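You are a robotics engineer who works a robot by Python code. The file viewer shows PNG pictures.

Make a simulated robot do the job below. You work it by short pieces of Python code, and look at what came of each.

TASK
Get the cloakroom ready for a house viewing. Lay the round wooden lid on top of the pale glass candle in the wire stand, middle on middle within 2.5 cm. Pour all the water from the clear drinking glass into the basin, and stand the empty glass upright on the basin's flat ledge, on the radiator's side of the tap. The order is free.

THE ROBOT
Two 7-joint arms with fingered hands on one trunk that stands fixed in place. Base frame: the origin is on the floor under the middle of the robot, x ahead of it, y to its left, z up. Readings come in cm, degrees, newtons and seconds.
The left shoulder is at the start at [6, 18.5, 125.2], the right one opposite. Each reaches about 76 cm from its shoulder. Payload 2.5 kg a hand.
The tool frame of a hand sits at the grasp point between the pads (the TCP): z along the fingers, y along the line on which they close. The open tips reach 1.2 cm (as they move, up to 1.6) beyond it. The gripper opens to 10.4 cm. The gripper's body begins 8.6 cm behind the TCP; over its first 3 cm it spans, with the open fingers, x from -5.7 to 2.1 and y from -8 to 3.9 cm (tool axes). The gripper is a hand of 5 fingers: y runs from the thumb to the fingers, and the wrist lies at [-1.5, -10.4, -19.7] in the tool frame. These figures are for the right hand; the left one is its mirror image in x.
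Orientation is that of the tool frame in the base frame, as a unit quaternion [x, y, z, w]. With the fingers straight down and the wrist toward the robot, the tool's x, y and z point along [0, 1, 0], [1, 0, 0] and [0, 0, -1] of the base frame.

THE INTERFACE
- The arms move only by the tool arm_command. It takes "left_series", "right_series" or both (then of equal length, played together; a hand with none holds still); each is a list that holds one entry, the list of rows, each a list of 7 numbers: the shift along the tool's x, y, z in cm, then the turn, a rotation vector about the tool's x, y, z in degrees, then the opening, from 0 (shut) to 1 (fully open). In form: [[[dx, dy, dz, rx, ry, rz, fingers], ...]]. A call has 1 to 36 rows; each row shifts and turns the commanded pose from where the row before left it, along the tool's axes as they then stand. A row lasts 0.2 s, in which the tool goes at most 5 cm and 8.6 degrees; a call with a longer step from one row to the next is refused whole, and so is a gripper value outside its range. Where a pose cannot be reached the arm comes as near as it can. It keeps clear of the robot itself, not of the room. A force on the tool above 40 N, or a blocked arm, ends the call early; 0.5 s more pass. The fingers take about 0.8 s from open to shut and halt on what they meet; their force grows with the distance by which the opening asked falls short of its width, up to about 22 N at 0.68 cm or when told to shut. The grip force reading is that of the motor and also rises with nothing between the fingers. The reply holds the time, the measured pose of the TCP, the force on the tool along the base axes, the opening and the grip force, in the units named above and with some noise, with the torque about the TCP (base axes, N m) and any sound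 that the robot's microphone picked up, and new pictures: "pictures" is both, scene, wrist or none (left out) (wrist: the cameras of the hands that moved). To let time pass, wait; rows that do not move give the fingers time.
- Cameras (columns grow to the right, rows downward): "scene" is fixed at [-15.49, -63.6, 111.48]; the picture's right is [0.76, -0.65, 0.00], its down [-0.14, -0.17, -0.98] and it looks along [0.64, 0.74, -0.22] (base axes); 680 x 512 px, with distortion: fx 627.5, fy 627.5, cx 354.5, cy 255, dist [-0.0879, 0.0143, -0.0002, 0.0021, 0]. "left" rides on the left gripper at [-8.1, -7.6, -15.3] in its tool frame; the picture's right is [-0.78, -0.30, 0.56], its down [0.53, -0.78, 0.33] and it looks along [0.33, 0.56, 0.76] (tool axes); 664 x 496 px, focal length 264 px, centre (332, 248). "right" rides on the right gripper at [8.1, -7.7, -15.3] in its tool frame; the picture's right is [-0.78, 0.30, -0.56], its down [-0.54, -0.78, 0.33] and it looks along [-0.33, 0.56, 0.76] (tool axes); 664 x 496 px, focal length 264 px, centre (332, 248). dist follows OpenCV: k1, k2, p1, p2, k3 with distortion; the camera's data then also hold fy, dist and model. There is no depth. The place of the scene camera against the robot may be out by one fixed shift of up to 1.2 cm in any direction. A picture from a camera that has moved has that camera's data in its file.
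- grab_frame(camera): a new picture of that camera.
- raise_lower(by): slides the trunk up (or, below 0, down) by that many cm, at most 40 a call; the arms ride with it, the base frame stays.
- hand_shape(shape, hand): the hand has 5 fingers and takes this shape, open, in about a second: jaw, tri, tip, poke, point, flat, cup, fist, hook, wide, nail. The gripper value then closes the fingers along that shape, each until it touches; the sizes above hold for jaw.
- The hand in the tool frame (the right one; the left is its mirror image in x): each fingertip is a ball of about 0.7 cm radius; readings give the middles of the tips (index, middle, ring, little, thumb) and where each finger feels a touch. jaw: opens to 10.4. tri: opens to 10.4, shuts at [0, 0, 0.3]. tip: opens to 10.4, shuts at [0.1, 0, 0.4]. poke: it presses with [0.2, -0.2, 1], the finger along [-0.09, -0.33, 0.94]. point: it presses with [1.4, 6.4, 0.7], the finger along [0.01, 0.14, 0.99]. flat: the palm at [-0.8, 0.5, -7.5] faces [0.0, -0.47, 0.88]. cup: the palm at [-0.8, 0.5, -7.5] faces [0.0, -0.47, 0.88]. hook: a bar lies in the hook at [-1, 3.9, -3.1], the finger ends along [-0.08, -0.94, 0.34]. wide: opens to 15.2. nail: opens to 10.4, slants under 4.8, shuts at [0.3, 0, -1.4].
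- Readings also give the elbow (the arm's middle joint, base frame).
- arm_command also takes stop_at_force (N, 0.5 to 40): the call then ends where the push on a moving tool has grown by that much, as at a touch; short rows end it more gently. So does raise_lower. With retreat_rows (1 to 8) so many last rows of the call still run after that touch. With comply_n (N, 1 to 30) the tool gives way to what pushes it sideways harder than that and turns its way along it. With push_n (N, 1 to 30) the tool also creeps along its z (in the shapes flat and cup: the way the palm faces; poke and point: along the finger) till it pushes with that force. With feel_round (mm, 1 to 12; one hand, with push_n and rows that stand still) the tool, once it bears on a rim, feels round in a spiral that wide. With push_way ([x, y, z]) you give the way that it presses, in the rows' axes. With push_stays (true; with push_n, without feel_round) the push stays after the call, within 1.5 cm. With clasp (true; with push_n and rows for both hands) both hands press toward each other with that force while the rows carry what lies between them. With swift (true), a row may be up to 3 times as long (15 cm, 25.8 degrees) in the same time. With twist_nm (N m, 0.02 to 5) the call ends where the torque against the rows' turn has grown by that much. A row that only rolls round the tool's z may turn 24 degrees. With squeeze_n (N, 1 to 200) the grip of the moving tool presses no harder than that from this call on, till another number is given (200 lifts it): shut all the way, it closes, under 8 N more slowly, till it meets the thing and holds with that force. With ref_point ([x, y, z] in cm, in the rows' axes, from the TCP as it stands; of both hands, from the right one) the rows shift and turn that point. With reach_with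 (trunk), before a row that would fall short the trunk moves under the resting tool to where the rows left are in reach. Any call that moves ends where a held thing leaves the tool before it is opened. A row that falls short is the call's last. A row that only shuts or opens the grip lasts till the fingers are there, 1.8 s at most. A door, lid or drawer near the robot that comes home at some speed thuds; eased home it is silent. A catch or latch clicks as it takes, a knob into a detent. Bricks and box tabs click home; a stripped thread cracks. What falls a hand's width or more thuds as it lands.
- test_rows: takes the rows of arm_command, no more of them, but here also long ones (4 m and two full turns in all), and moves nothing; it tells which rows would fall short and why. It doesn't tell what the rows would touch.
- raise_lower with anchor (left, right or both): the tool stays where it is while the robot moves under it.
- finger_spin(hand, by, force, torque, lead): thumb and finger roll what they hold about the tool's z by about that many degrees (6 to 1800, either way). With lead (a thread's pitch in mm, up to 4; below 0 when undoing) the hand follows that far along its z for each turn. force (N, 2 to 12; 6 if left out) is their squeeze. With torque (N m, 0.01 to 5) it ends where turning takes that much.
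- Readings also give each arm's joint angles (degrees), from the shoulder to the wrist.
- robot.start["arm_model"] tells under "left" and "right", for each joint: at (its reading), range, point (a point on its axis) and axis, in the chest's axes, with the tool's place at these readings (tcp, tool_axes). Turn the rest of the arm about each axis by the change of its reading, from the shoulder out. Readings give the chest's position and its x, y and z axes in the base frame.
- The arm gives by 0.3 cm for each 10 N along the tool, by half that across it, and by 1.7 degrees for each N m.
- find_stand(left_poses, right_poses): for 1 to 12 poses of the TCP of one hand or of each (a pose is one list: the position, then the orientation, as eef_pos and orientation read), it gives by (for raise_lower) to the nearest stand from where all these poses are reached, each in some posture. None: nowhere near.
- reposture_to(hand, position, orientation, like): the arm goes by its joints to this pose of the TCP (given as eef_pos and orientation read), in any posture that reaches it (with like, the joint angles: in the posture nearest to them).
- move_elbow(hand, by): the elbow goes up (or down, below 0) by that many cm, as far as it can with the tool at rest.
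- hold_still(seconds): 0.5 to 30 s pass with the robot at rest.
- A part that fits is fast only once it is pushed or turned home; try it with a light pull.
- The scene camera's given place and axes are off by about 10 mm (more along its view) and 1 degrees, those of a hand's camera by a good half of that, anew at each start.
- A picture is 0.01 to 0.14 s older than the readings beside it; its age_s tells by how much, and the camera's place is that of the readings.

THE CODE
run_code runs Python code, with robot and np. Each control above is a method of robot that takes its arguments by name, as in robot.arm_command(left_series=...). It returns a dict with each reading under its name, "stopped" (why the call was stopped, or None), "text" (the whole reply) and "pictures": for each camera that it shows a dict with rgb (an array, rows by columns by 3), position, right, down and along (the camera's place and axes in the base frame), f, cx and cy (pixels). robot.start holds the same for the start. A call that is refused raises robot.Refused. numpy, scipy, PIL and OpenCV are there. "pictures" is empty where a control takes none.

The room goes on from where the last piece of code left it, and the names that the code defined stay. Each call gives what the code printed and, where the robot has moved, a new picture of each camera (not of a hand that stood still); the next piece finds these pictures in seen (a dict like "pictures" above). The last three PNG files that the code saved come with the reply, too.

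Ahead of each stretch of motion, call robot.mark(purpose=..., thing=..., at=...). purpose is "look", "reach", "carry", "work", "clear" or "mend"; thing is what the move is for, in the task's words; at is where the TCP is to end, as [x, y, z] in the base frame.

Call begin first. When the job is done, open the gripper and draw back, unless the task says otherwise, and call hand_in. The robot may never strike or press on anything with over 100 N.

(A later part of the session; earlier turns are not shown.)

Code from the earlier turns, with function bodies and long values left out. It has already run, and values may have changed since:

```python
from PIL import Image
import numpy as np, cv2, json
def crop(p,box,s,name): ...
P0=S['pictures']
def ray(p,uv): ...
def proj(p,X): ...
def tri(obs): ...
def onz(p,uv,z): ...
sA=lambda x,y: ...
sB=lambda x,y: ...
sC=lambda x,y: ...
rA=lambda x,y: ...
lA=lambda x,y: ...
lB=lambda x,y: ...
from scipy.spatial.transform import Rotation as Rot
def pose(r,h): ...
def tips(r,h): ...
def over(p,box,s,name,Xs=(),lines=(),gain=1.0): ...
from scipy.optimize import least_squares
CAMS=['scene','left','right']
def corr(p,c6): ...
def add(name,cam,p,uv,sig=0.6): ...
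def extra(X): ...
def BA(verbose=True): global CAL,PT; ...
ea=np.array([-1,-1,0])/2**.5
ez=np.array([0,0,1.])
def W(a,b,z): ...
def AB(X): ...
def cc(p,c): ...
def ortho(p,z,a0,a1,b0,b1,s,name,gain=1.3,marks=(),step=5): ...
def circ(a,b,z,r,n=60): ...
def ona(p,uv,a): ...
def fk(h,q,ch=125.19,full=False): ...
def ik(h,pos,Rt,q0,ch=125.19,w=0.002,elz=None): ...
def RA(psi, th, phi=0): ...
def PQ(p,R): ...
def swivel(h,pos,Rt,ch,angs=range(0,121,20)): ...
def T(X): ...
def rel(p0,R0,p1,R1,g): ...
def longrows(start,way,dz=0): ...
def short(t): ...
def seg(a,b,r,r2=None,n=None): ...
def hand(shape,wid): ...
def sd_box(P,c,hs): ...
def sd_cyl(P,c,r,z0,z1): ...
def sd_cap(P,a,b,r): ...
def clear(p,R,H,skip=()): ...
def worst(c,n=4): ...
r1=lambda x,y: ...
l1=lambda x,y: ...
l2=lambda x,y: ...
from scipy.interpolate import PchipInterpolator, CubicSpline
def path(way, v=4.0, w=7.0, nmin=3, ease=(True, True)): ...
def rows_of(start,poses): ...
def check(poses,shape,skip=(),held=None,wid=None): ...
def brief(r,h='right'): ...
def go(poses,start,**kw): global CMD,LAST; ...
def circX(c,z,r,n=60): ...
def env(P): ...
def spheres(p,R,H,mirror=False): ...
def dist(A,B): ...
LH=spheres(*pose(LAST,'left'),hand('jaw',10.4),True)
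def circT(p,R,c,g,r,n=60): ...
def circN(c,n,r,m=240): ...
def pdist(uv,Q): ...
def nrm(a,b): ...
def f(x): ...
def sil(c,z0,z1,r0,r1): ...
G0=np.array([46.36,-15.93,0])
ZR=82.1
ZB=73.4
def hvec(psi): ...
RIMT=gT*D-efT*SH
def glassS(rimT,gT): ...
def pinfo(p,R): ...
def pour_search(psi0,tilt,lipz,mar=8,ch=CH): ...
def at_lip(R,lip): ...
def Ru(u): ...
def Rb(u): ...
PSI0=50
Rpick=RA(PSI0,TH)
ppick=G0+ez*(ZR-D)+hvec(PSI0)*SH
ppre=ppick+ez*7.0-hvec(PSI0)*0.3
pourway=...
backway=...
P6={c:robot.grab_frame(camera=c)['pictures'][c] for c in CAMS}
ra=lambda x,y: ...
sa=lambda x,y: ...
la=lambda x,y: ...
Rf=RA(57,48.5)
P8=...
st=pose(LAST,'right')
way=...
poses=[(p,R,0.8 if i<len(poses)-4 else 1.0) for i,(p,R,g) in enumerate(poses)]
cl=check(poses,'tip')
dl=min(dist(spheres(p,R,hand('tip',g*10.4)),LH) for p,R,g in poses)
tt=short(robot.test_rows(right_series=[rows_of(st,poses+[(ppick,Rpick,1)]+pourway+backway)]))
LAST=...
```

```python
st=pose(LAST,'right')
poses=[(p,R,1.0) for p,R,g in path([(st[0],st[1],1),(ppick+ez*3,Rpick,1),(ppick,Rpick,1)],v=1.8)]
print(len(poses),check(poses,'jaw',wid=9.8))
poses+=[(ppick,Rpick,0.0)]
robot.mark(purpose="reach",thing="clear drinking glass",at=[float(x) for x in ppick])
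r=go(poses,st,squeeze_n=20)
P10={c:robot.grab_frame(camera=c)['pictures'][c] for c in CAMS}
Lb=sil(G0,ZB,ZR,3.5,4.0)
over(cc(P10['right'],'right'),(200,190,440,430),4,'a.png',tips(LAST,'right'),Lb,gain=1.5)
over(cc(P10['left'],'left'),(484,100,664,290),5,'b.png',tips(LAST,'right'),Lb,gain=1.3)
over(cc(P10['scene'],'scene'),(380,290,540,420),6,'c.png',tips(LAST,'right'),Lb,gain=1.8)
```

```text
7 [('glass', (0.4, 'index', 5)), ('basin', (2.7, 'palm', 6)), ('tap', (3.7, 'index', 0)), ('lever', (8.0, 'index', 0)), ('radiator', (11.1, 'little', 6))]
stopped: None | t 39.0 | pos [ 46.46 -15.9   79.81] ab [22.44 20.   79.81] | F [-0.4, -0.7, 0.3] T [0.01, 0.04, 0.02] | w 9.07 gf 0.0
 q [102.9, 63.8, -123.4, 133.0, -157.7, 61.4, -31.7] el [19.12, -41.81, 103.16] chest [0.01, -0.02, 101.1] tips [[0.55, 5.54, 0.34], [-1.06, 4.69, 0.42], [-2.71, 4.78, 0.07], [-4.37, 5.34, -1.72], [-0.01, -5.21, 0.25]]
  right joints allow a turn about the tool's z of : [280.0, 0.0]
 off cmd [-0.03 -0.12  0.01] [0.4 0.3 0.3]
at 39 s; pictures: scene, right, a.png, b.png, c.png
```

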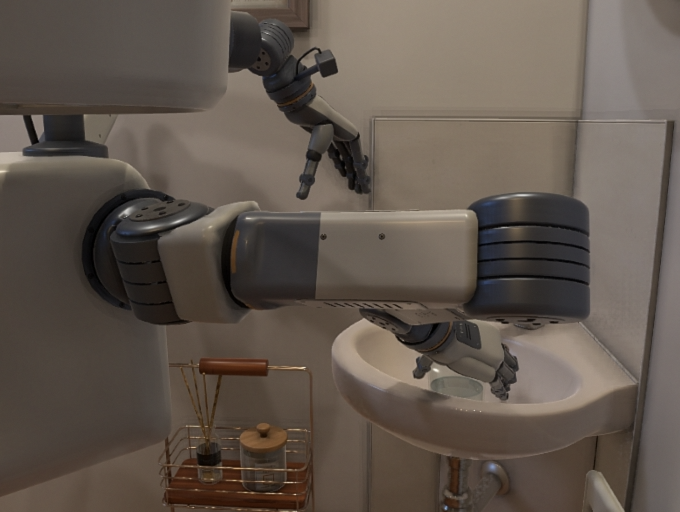

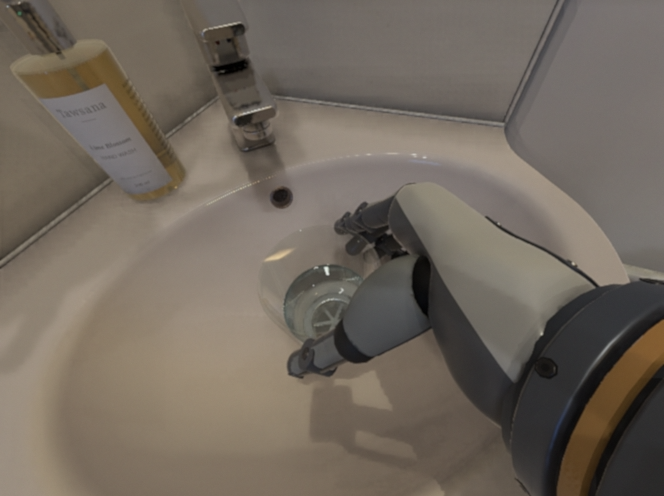

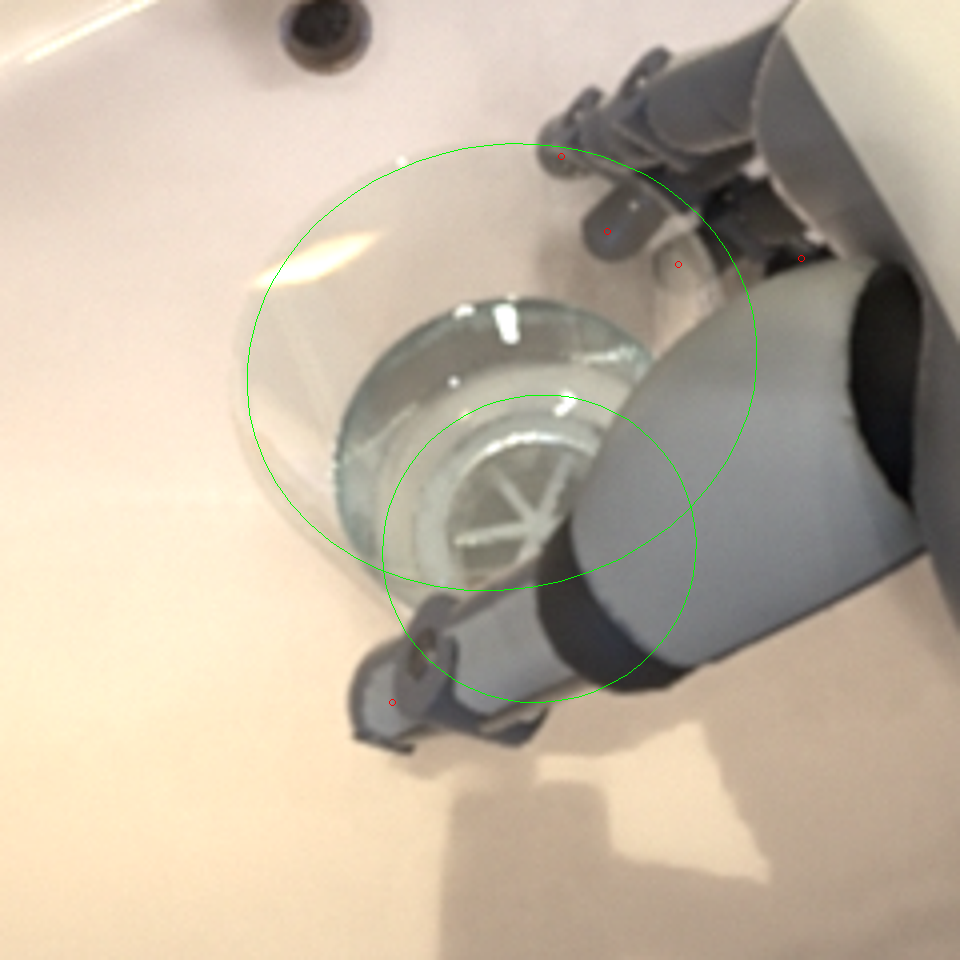

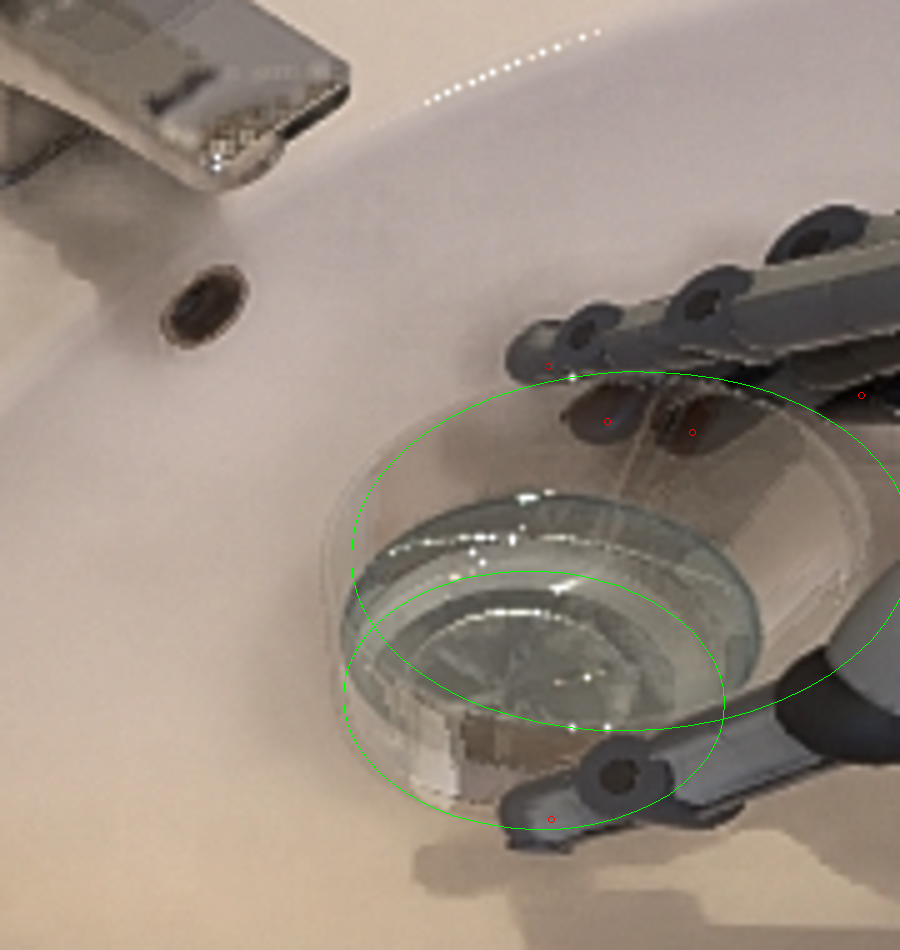

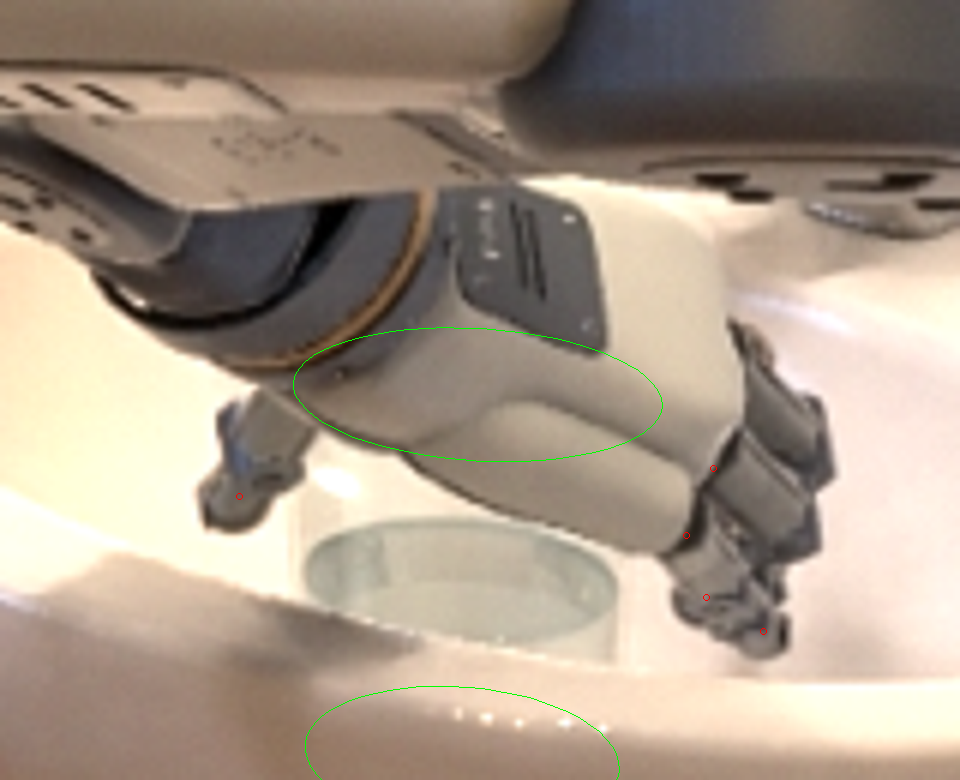

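```python
print(LAST['text'])
print(np.round(rows_of(st,poses),3))
P11={c:robot.grab_frame(camera=c)['pictures'][c] for c in CAMS}
over(cc(P11['left'],'left'),(524,120,664,290),6,'b.png',[],[],gain=1.3)
over(cc(P11['right'],'right'),(240,190,440,400),5,'a.png',[],[],gain=1.6)
```

```text
clock: 39.0
left_eef_pos: [43.98, 6.41, 102.13]
left_orientation: [0.707, 0.707, 0.0, -0.001]
left_force: [-1.1, 0.0, 0.1]
left_torque: [0.03, 0.0, -0.02]
left_gripper_width: 10.36
left_grip_force: 0.1
left_shape: jaw
left_fingertips: [[-0.6, 5.81, 0.33], [1.11, 5.89, 0.39], [2.83, 5.97, -0.05], [4.32, 5.66, -1.86], [0.05, -5.85, 0.25]]
left_joint angles: [143.0, 30.8, -110.2, 103.1, 101.0, -75.7, 68.5]
left_elbow: [21.03, 30.87, 120.16]
right_eef_pos: [46.46, -15.9, 79.81]
right_orientation: [0.851, 0.398, 0.309, -0.149]
right_force: [-0.4, -0.7, 0.3]
right_torque: [0.01, 0.04, 0.02]
right_gripper_width: 9.07
right_grip_force: 0.0
right_shape: jaw
right_fingertips: [[0.55, 5.54, 0.34], [-1.06, 4.69, 0.42], [-2.71, 4.78, 0.07], [-4.37, 5.34, -1.72], [-0.01, -5.21, 0.25]]
right_joint angles: [102.9, 63.8, -123.4, 133.0, -157.7, 61.4, -31.7]
right_elbow: [19.12, -41.81, 103.16]
right joints allow a turn about the tool's z of: [280.0, 0.0]
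trunk travel left (down, up): [-40.6, 53.4]
chest position: [0.01, -0.02, 101.1]
chest axes: [[1.0, 0.0, 0.0], [0.0, 1.0, 0.0], [0.0, 0.0, 1.0]]
[[-3.290e-01  3.000e-03  4.660e-01  8.000e-03 -2.000e-03 -4.300e-02
   1.000e+00]
 [-6.620e-01  6.000e-03  9.290e-01  1.800e-02 -4.000e-03 -9.500e-02
   1.000e+00]
 [-9.690e-01  7.000e-03  1.310e+00  2.300e-02 -4.000e-03 -1.180e-01
   1.000e+00]
 [-1.017e+00  2.000e-03  1.274e+00  8.000e-03 -2.000e-03 -4.200e-02
   1.000e+00]
 [-7.360e-01 -0.000e+00  8.720e-01 -1.000e-03  0.000e+00  8.000e-03
   1.000e+00]
 [-4.250e-01 -0.000e+00  4.940e-01 -1.000e-03  0.000e+00  5.000e-03
   1.000e+00]
 [-1.600e-01 -0.000e+00  1.850e-01 -0.000e+00  0.000e+00  1.000e-03
   1.000e+00]
 [ 0.000e+00  0.000e+00  0.000e+00 -0.000e+00  0.000e+00 -0.000e+00
   0.000e+00]]
at 39 s; pictures: b.png, a.png
```

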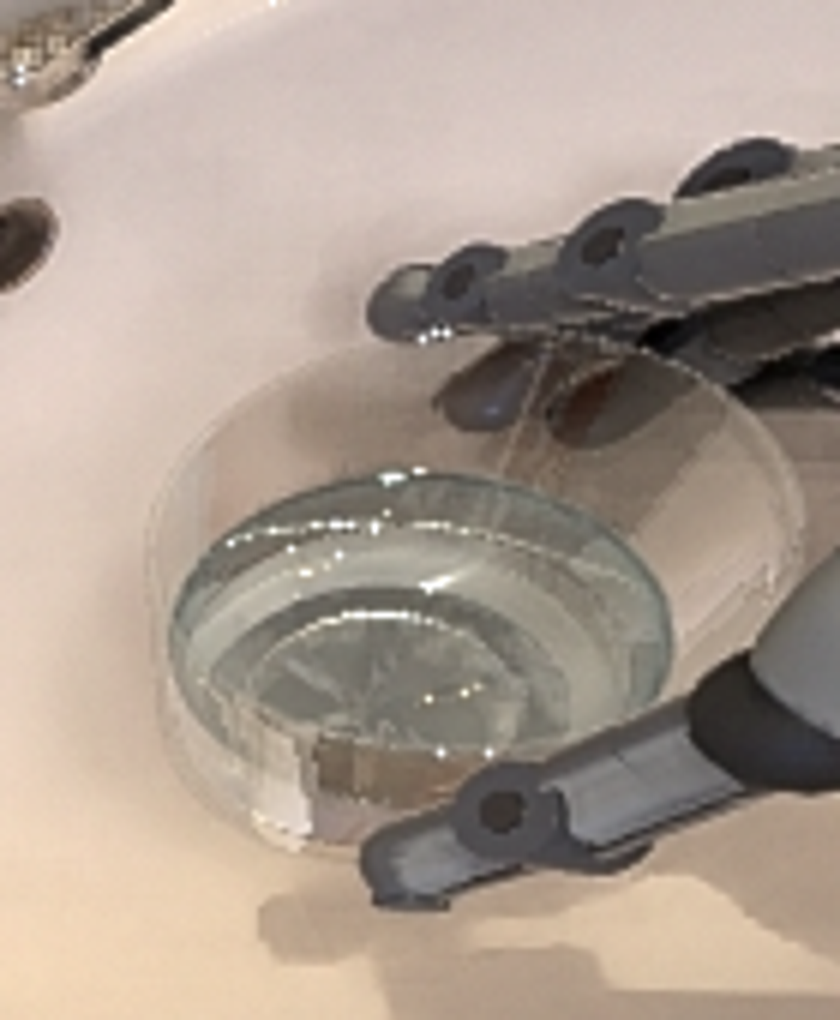

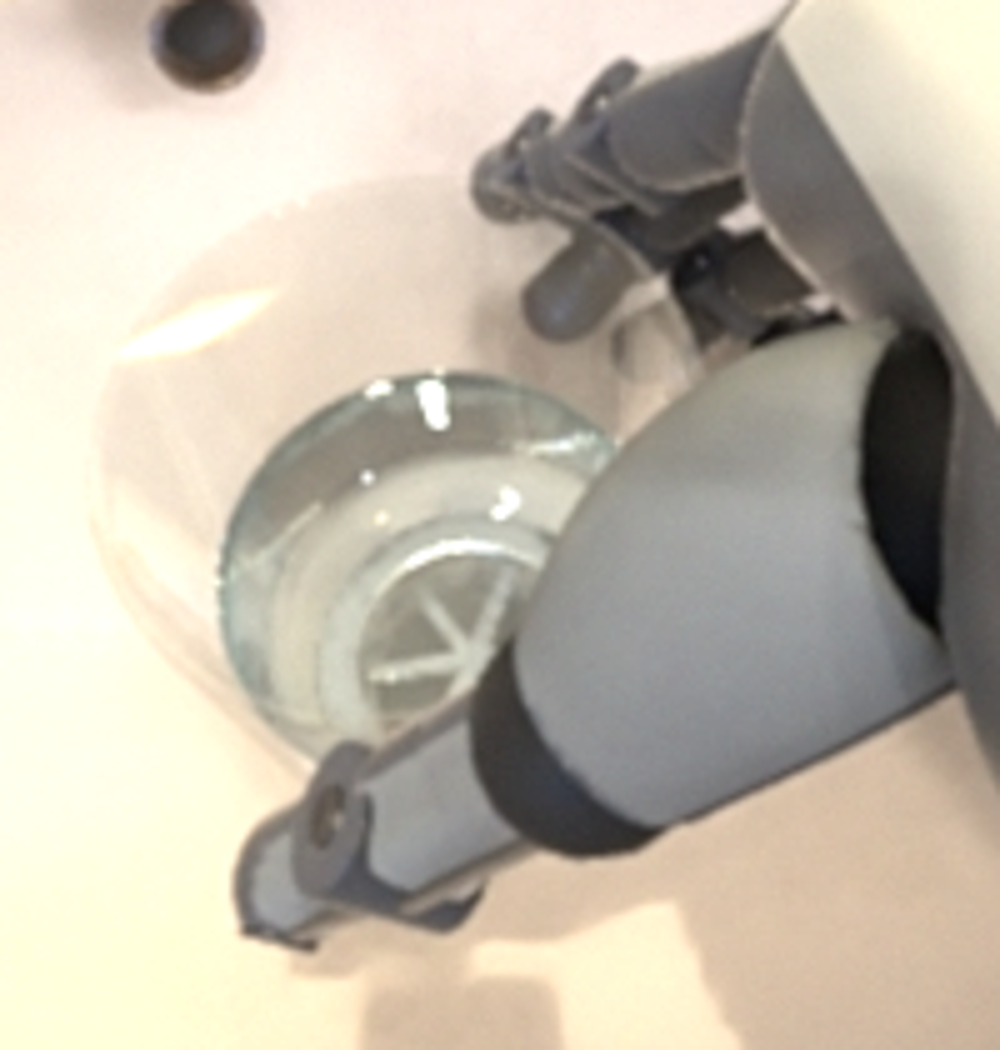

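```python
p,R=pose(LAST,'right'); pl11=cc(P11['left'],'left'); pr11=cc(P11['right'],'right')
def onx(cam,uv,x,p=p,R=R):
    o,d=ray(cam,uv); o=R.T@(o-p); d=R.T@d; return (o+d*(x-o[0])/d[0]).round(2)
lb=lambda x,y:(524+x/6,120+y/6); rb=lambda x,y:(240+x/5,190+y/5)
for nm,uv,x in [('idx tip',(405,302),0.55),('idx DIP',(455,282),1.3),('idx PIP',(600,245),1.4),('mid PIP',(735,175),-0.3),('mid tip',(478,395),-1.06),('th tip',(410,868),0),('th IP',(503,808),0.85),('th band',(765,720),0)]:
    print(nm,onx(pl11,lb(*uv),x))
for nm,uv,x in [('idx tip',(505,188),0.55),('idx DIP',(528,135),1.3),('idx PIP',(600,90),1.4),('th IP',(328,815),0.85),('th band',(565,750),0),('th tip',(295,880),0)]:
    print('R',nm,onx(pr11,rb(*uv),x))
rimpts=[(pl11,lb(*x)) for x in [(143,570),(170,480),(260,392),(400,338),(560,328),(680,375),(770,450),(806,530),(775,610),(690,700),(490,755),(440,753),(250,715)]]+[(pr11,rb(*x)) for x in [(430,172),(285,205),(170,280),(105,380),(85,490),(110,580),(590,230),(680,320)]]
def f2(x):
    n=nrm(*x[3:5]); return [pdist(np.array(uv),proj(cam,circN(x[:3],n,x[5]))) for cam,uv in rimpts]+[(x[2]-ZR)*2]
s=least_squares(f2,[46.7,-15.5,82.1,0.03,0.03,4.0],loss='soft_l1'); print(s.x.round(2),np.round(s.fun,1), 'tool',(R.T@(s.x[:3]-p)).round(2),'planned',RIMT.round(2))
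```

```text
idx tip [0.55 6.08 0.6 ]
idx DIP [ 1.3   5.37 -0.96]
idx PIP [ 1.4   4.69 -3.32]
mid PIP [-0.3   6.28 -3.86]
mid tip [-1.06  4.58  0.61]
th tip [ 0.   -5.27  0.43]
th IP [ 0.85 -4.81 -1.74]
th band [-0.   -3.69 -4.49]
R idx tip [0.55 5.7  0.34]
R idx DIP [ 1.3   5.26 -1.46]
R idx PIP [ 1.4   4.89 -3.42]
R th IP [ 0.85 -4.86 -1.88]
R th band [ 0.   -3.95 -4.6 ]
R th tip [ 0.   -5.23  0.1 ]
[ 4.671e+01 -1.556e+01  8.191e+01 -1.000e-02  5.000e-02  3.980e+00] [ 0.7  0.5  0.5  0.1  1.   0.6  0.5  1.1  0.4  0.5  0.3  0.8  1.1  0.8
  0.2  0.2  0.   0.1  0.4  1.1  0.4 -0.4] tool [ 1.67 -0.04 -1.33] planned [ 1.33  0.   -1.89]
at 39 s; pictures: none, as the robot has not moved
```

```python
ims=[]
for P_ in (P0,P11,P8,P6):
    im=Image.fromarray(np.clip(P_['right']['rgb']*1.8,0,255).astype(np.uint8)).crop((280,190,420,400)).resize((560,840),Image.BICUBIC); ims.append(im)
a=Image.new('RGB',(1120,840)); a.paste(ims[0],(0,0)); a.paste(ims[1],(560,0)); a.save('a.png')
a=Image.new('RGB',(1120,840)); a.paste(ims[2],(0,0)); a.paste(ims[3],(560,0)); a.save('b.png')
```

```text
at 39 s; pictures: a.png, b.png
```

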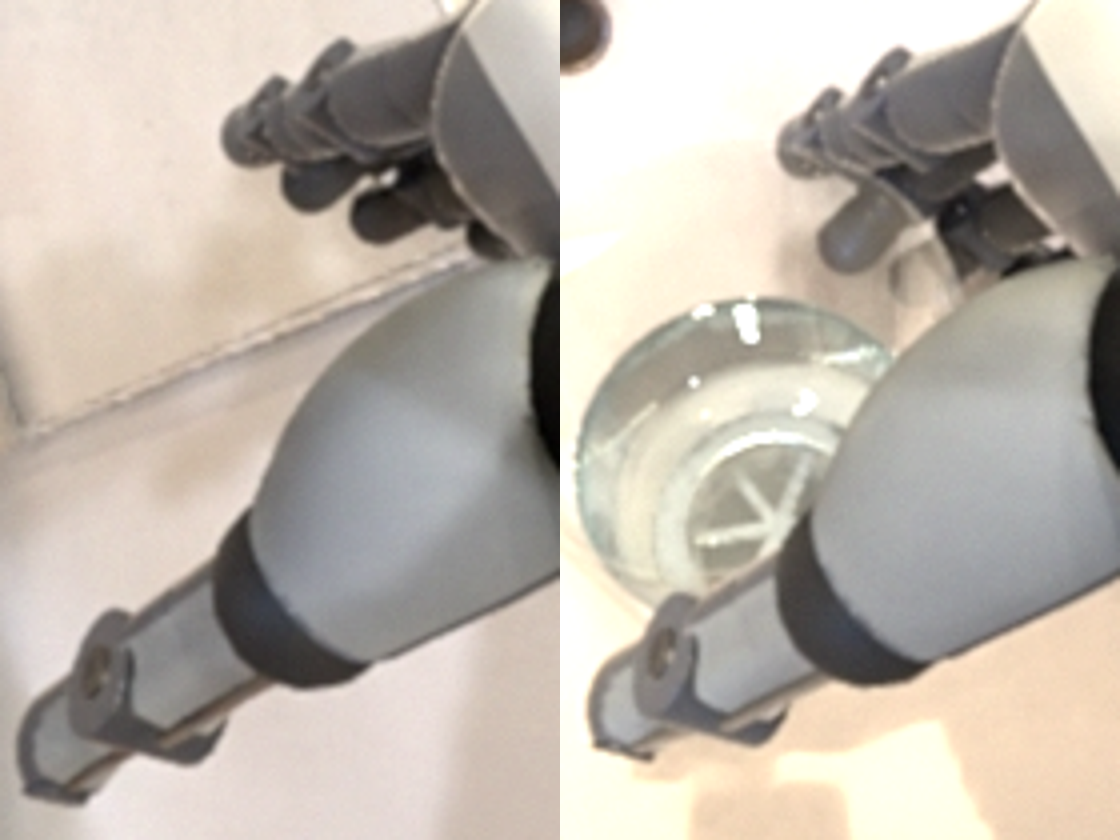

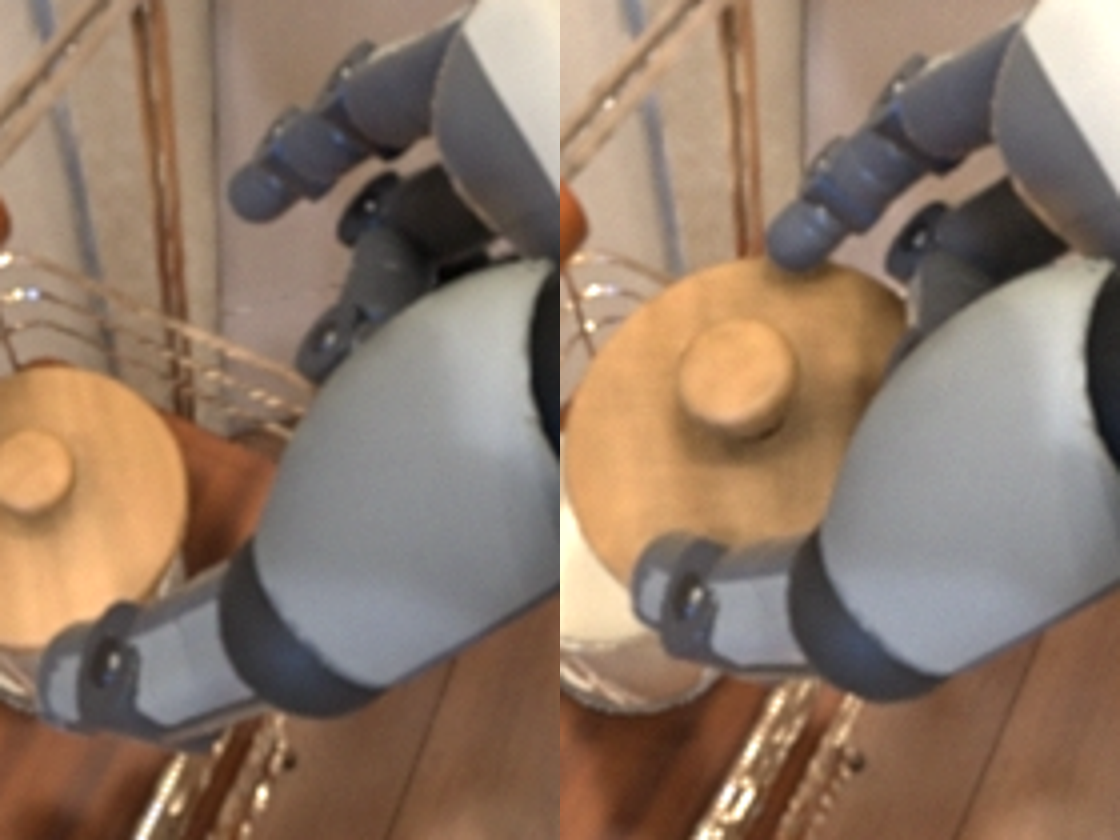

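```python
st=pose(LAST,'right')
p1=st[0]+ez*1.05+hvec(PSI0)*0.2
robot.mark(purpose="mend",thing="clear drinking glass",at=[float(x) for x in p1])
poses=[(st[0]+ez*0.3,Rpick,1.0),(st[0]+ez*0.75+hvec(PSI0)*0.05,Rpick,1.0),(p1,Rpick,1.0)]
r=go(poses,st)
P12={c:robot.grab_frame(camera=c)['pictures'][c] for c in CAMS}
Lb=[circX([46.71,-15.56],81.95,3.98)]
over(cc(P12['left'],'left'),(524,120,664,290),6,'b.png',[],Lb,gain=1.3)
over(cc(P12['right'],'right'),(240,190,440,400),5,'a.png',[],Lb,gain=1.5)
```

```text
stopped: None | t 40.3 | pos [ 46.61 -15.79  80.8 ] ab [22.26 19.97 80.8 ] | F [-0.5, 0.8, 0.8] T [0.01, 0.02, -0.03] | w 10.36 gf 0.1
 q [104.2, 63.5, -122.4, 133.8, -155.8, 63.2, -32.3] el [19.36, -42.16, 103.3] chest [0.01, -0.02, 101.1] tips [[0.61, 5.92, 0.33], [-1.13, 5.92, 0.25], [-2.67, 6.01, 0.0], [-4.3, 5.75, -1.96], [-0.08, -5.91, 0.24]]
  right joints allow a turn about the tool's z of : [280.0, -10.0]
 off cmd [ 0.02 -0.04 -0.06] [ 0.  -0.2 -0.3]
at 40 s; pictures: scene, right, b.png, a.png
```

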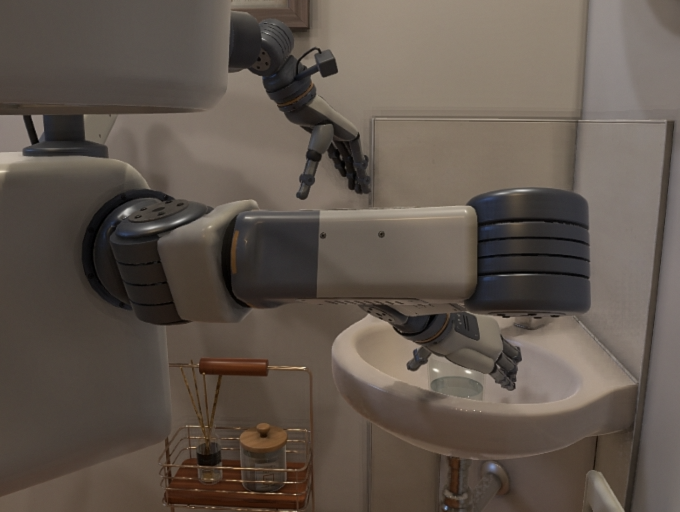

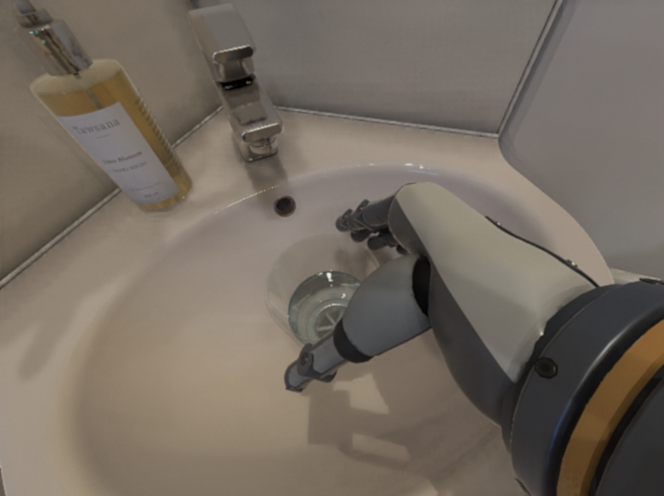

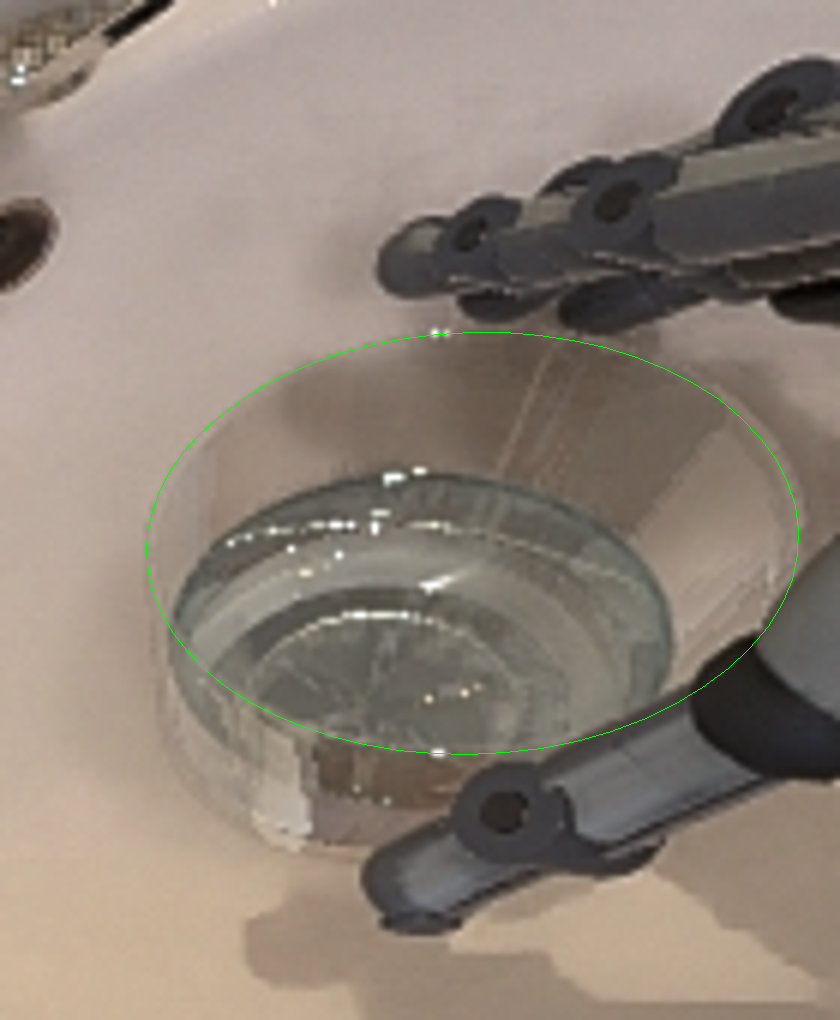

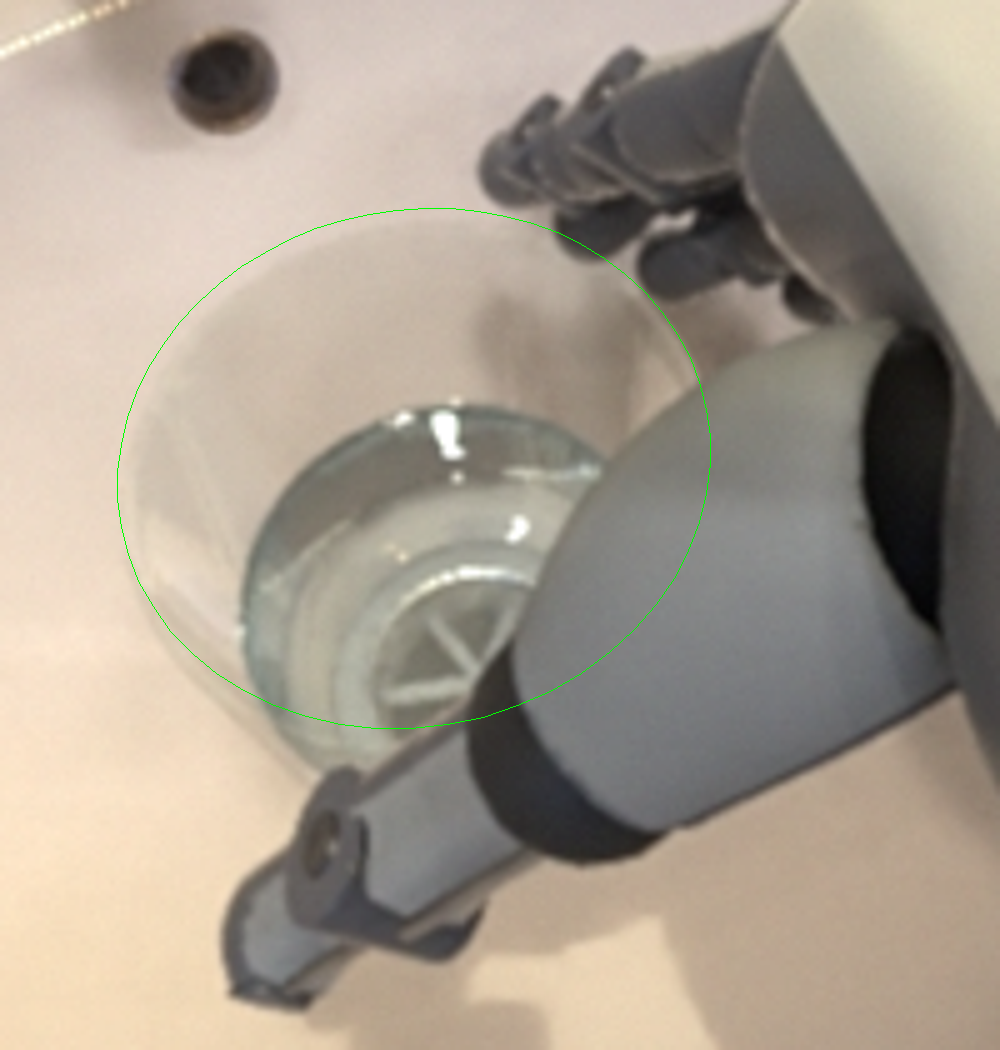

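```python
st=pose(LAST,'right')
pg=np.array([46.71,-15.58,80.72])+hvec(PSI0)*0.15
robot.mark(purpose="mend",thing="clear drinking glass",at=[float(x) for x in pg])
poses=[((st[0]+pg)/2,Rpick,1.0),(pg,Rpick,1.0),(pg,Rpick,0.0),(pg,Rpick,0.0)]
r=go(poses,st,squeeze_n=20)
P13={c:robot.grab_frame(camera=c)['pictures'][c] for c in CAMS}
over(cc(P13['left'],'left'),(524,120,664,290),6,'b.png',[],Lb,gain=1.3)
over(cc(P13['right'],'right'),(240,190,440,400),5,'a.png',[],Lb,gain=1.5)
```

```text
stopped: None | t 42.6 | pos [ 46.8  -15.5   80.68] ab [21.92 20.04 80.68] | F [-1.5, -0.2, -0.6] T [0.01, 0.0, -0.03] | w 7.01 gf 20.0
 q [104.2, 62.6, -122.3, 133.1, -155.0, 63.0, -32.8] el [19.72, -41.74, 103.66] chest [0.01, -0.02, 101.1] tips [[0.57, 4.2, 0.43], [-1.06, 4.38, 0.31], [-2.74, 4.03, -0.01], [-4.27, 4.0, -1.12], [-0.02, -4.28, 0.24]]
  left_mean force : [0.22, -0.07, -0.03]
  right_mean force : [-0.07, -0.2, -0.15]
  right_touch : [[0.58, 3.8, 0.29], [-1.08, 3.88, 0.26], [-2.59, 3.44, 0.12], None, [0.01, -3.79, 0.14]]
  right joints allow a turn about the tool's z of : [280.0, -10.0]
 off cmd [-0.01 -0.03 -0.04] [-0.4  0.2  0.3]
at 43 s; pictures: scene, right, b.png, a.png
```

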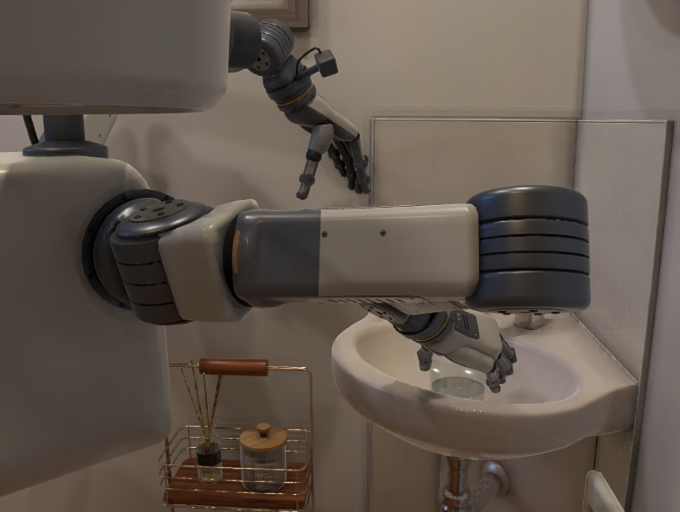

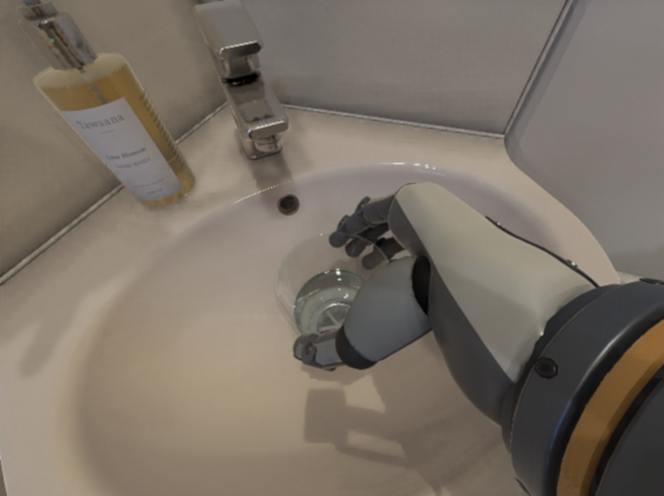

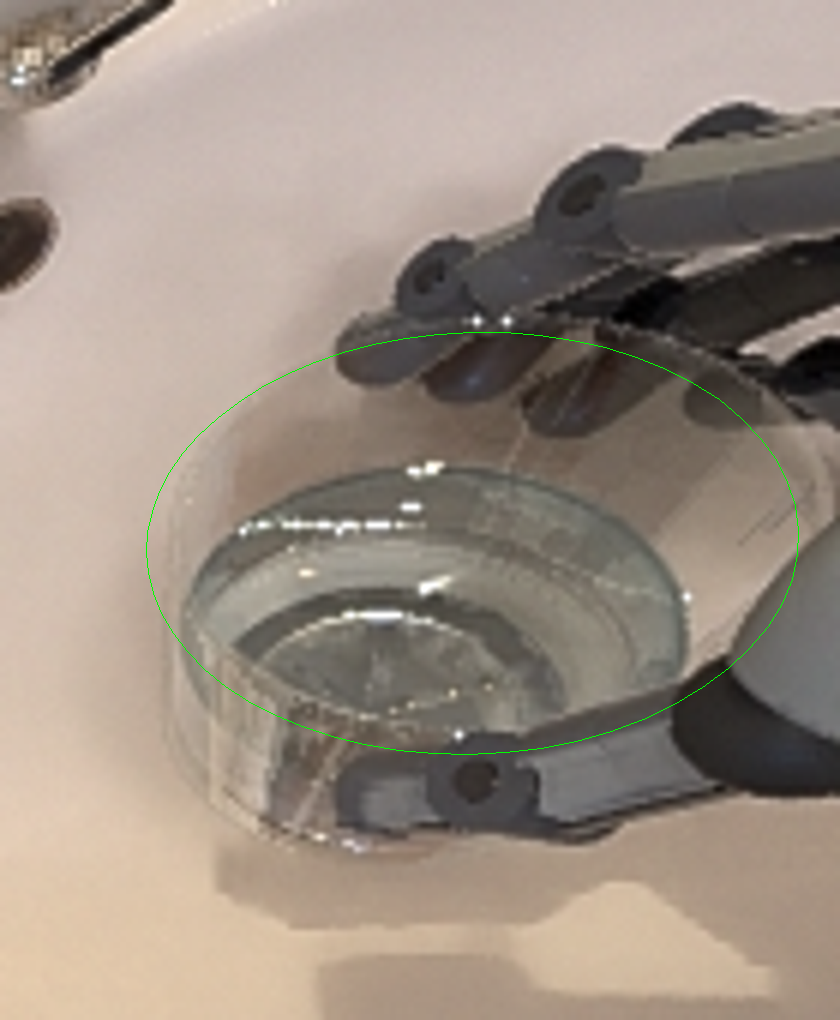

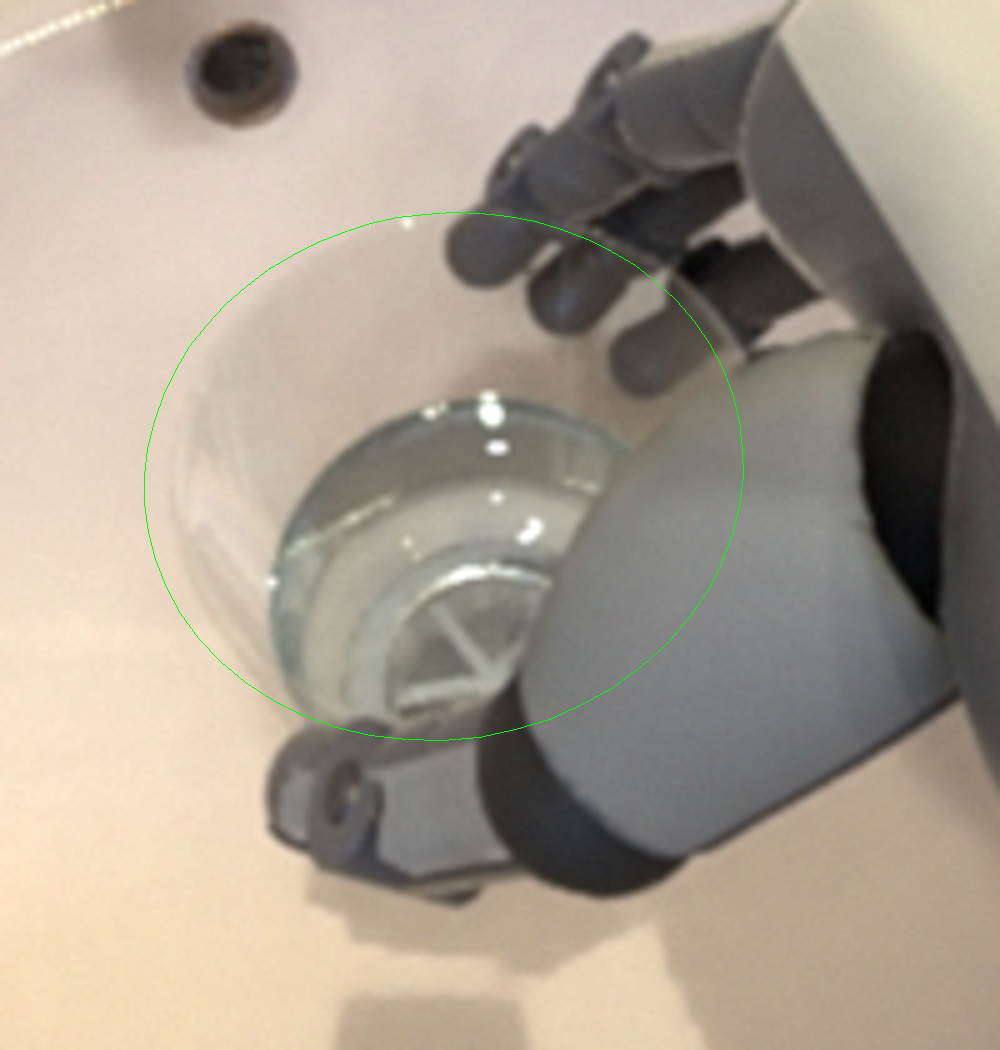

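```python
p,R=pose(LAST,'right'); pl13=cc(P13['left'],'left'); pr13=cc(P13['right'],'right')
rimpts=[(pl13,lb(*x)) for x in [(162,555),(190,470),(270,390),(478,320),(508,320),(600,325),(700,355),(790,410),(836,480),(459,735),(290,690)]]+[(pr13,rb(*x)) for x in [(406,221),(300,268),(215,345),(172,450),(180,540),(610,240),(690,295),(745,355)]]
s=least_squares(f2,[46.4,-15.9,82.1,0.0,0.0,4.0],loss='soft_l1'); print(s.x.round(2),np.round(s.fun,1))
rc=s.x[:3]
wat=[(pl13,lb(*x)) for x in [(183,620),(210,555),(300,492),(430,467),(560,492),(650,550),(688,630)]]+[(pr13,rb(*x)) for x in [(272,600),(300,510),(380,430),(490,398),(580,415),(630,445),(285,690)]]
sw=least_squares(lambda x:[pdist(np.array(uv),proj(cam,circN(x[:3],ez,x[3]))) for cam,uv in wat],[46.4,-15.9,77.5,3.45],loss='soft_l1'); print(sw.x.round(2),np.round(sw.fun,1))
print('rim in tool',(R.T@(rc-p)).round(2))
```

```text
[ 4.669e+01 -1.596e+01  8.205e+01  8.000e-02 -2.000e-02  4.010e+00] [ 1.1  0.4  0.2  0.9  0.6  0.8  0.3  0.4  0.5  0.2  0.6  0.4  0.3  0.
  0.   0.1  0.9  2.1  1.1 -0.1]
[ 46.62 -15.97  77.13   3.58] [0.7 0.2 0.6 0.7 0.3 0.1 0.3 0.1 0.4 0.3 0.1 0.1 0.4 0.7]
rim in tool [ 0.55  0.21 -1.32]
at 43 s; pictures: none, as the robot has not moved
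```

```python
st=pose(LAST,'right')
RIMT=st[1].T@(np.array([46.62,-15.95,82.03])-st[0]); gT=st[1].T@ez; HG=8.6
GS=glassS(RIMT,gT); HJ=hand('jaw',7.2); H=dict(HJ,held=GS)
qs,qp,pp,Rp=pour_search(PSI0,117,86.5)
Rpick=st[1]; RV=Rot.from_matrix(Rp@Rpick.T).as_rotvec(); print(np.degrees(np.linalg.norm(RV)))
lip0=st[0]+Rpick@RIMT
def lipU(u):
    U=[0.12,0.25,0.5,0.75,1]; Lp=np.array([(46.2,-12.4,84.0),(45.9,-12.8,84.2),(45.4,-13.7,84.6),(45.3,-14.5,85.4),(45.5,-15,86.5)])
    return PchipInterpolator(U,Lp)(u)
def PU(u): return at_lip(Ru(u),lipU(u))
ang=np.degrees(np.linalg.norm(RV))
degs=np.cumsum([5,6,7,7,6.5,6,5,4.5,4,4,4,4,4,4,4,4,4.5,5,5.5,6,6,5,3.5,2]); degs=2+degs/degs[-1]*(ang-2)
poses=[(st[0]+ez*0.6,Rpick,0),(st[0]+ez*1.6,Ru(2/ang),0)]
pa=poses[-1][0]; ua=2/ang; pb=PU(0.16)
for d in degs:
    u=d/ang
    poses.append((PU(u) if u>=0.16 else pa+(pb-pa)*((u-ua)/(0.16-ua))**0.85,Ru(u),0))
poses+=[poses[-1]]*5
print(len(poses),check(poses[1:],'jaw',skip=('glass',),held=GS,wid=7.2),min(dist(spheres(p,R,H),LH) for p,R,g in poses))
for p,R,g in poses[1:-5:2]:
    t,az,l=pinfo(p,R); print(p.round(1),round(t),round(az),l.round(1))
for dx in (0,-0.7):
    print(short(robot.test_rows(right_series=[rows_of(st,[(p+np.array([dx,0,0]),R,g) for p,R,g in poses])])))
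```

```text
50 117 86.5 cost 0.85 [ 119.   25. -124.  136. -145.  100. -145.] tilt 117 az 17 lip [ 45.5 -15.   86.8] g [-0.67  0.58 -0.45] wr [26. -6. 99.] el [ 28. -28. 113.] [('tap', (3.4, 'held')), ('basin', (5.1, 'cam'))] L 11.2
143.2233158405223
31 [('basin', (1.8, 'held', 0)), ('tap', (3.2, 'held', 21)), ('lever', (5.3, 'held', 23)), ('soap', (9.3, 'mid', 17)), ('wallR', (12.2, 'held', 10))] 9.263273878280861
[ 46.8 -15.5  82.3] 2 -35 [ 46.9 -12.   83.5]
[ 46.5 -16.   83.5] 14 -32 [ 46.4 -12.3  83.9]
[ 46.3 -16.4  84.7] 29 -29 [ 46.  -12.7  84.2]
[ 46.2 -16.5  85.7] 42 -25 [ 45.7 -13.1  84.3]
[ 46.1 -16.5  86.4] 52 -22 [ 45.5 -13.4  84.4]
[ 46.1 -16.4  86.9] 61 -19 [ 45.4 -13.6  84.6]
[ 46.  -16.3  87.5] 69 -16 [ 45.4 -13.9  84.7]
[ 46.  -16.1  88. ] 77 -13 [ 45.3 -14.1  84.9]
[ 45.9 -15.9  88.5] 85 -9 [ 45.3 -14.3  85.2]
[ 45.7 -15.6  89. ] 94 -4 [ 45.3 -14.5  85.4]
[ 45.5 -15.2  89.6] 104 3 [ 45.3 -14.8  85.8]
[ 45.2 -15.   90. ] 113 12 [ 45.4 -14.9  86.3]
[ 45.  -14.9  90.3] 117 17 [ 45.5 -15.   86.5]
ok
ok
at 43 s; pictures: scene
```

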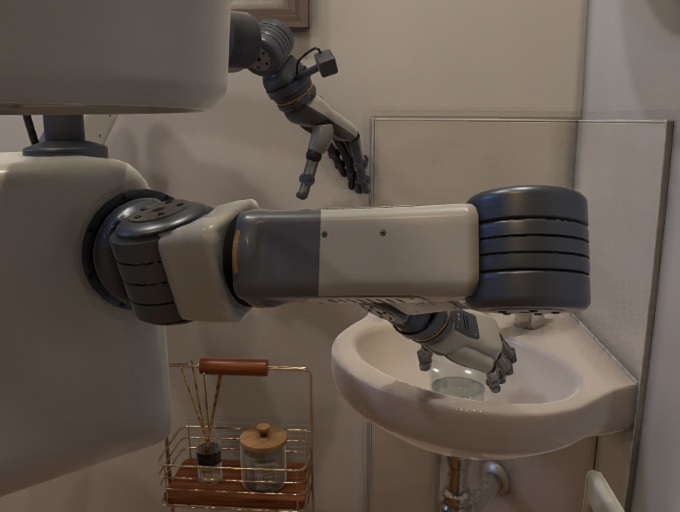

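```python
POUR=poses
robot.mark(purpose="work",thing="pour the water from the clear drinking glass into the basin",at=[float(x) for x in POUR[-1][0]])
r=go(POUR[:8],st)
def show_glass(tag=''):
    global PG
    PG={c:robot.grab_frame(camera=c)['pictures'][c] for c in CAMS}
    p,R=pose(LAST,'right'); Lb=[circN(p+R@RIMT,R@gT,4.0),circN(p+R@(RIMT-gT*HG),R@gT,3.5)]
    over(cc(PG['right'],'right'),(240,190,440,400),4,'a.png',[],Lb,gain=1.5)
    over(cc(PG['left'],'left'),(464,20,664,290),4,'b.png',[],Lb,gain=1.3)
    over(cc(PG['scene'],'scene'),(380,250,640,430),4,'c.png',[],Lb,gain=1.7)
show_glass()
```

```text
stopped: None | t 44.6 | pos [ 46.25 -16.48  85.66] ab [23.   19.74 85.66] | F [0.3, 0.1, -3.2] T [0.11, 0.02, 0.03] | w 7.03 gf 19.8
 q [124.1, 48.9, -126.4, 132.7, -135.7, 75.1, -74.4] el [22.77, -37.6, 110.48] chest [-0.01, -0.05, 101.07] tips [[0.57, 4.2, 0.43], [-1.11, 4.32, 0.41], [-2.64, 3.88, 0.12], [-4.28, 3.89, -1.19], [0.03, -4.34, 0.29]]
  right_touch : [[0.61, 3.68, 0.46], [-1.11, 3.89, 0.33], [-2.57, 3.48, 0.11], None, [-0.02, -3.95, 0.07]]
  right joints allow a turn about the tool's z of : [290.0, -50.0]
 off cmd [0.05 0.04 0.  ] [ 0.2  0.2 -0.3]
at 45 s; pictures: scene, right, a.png, b.png, c.png
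```

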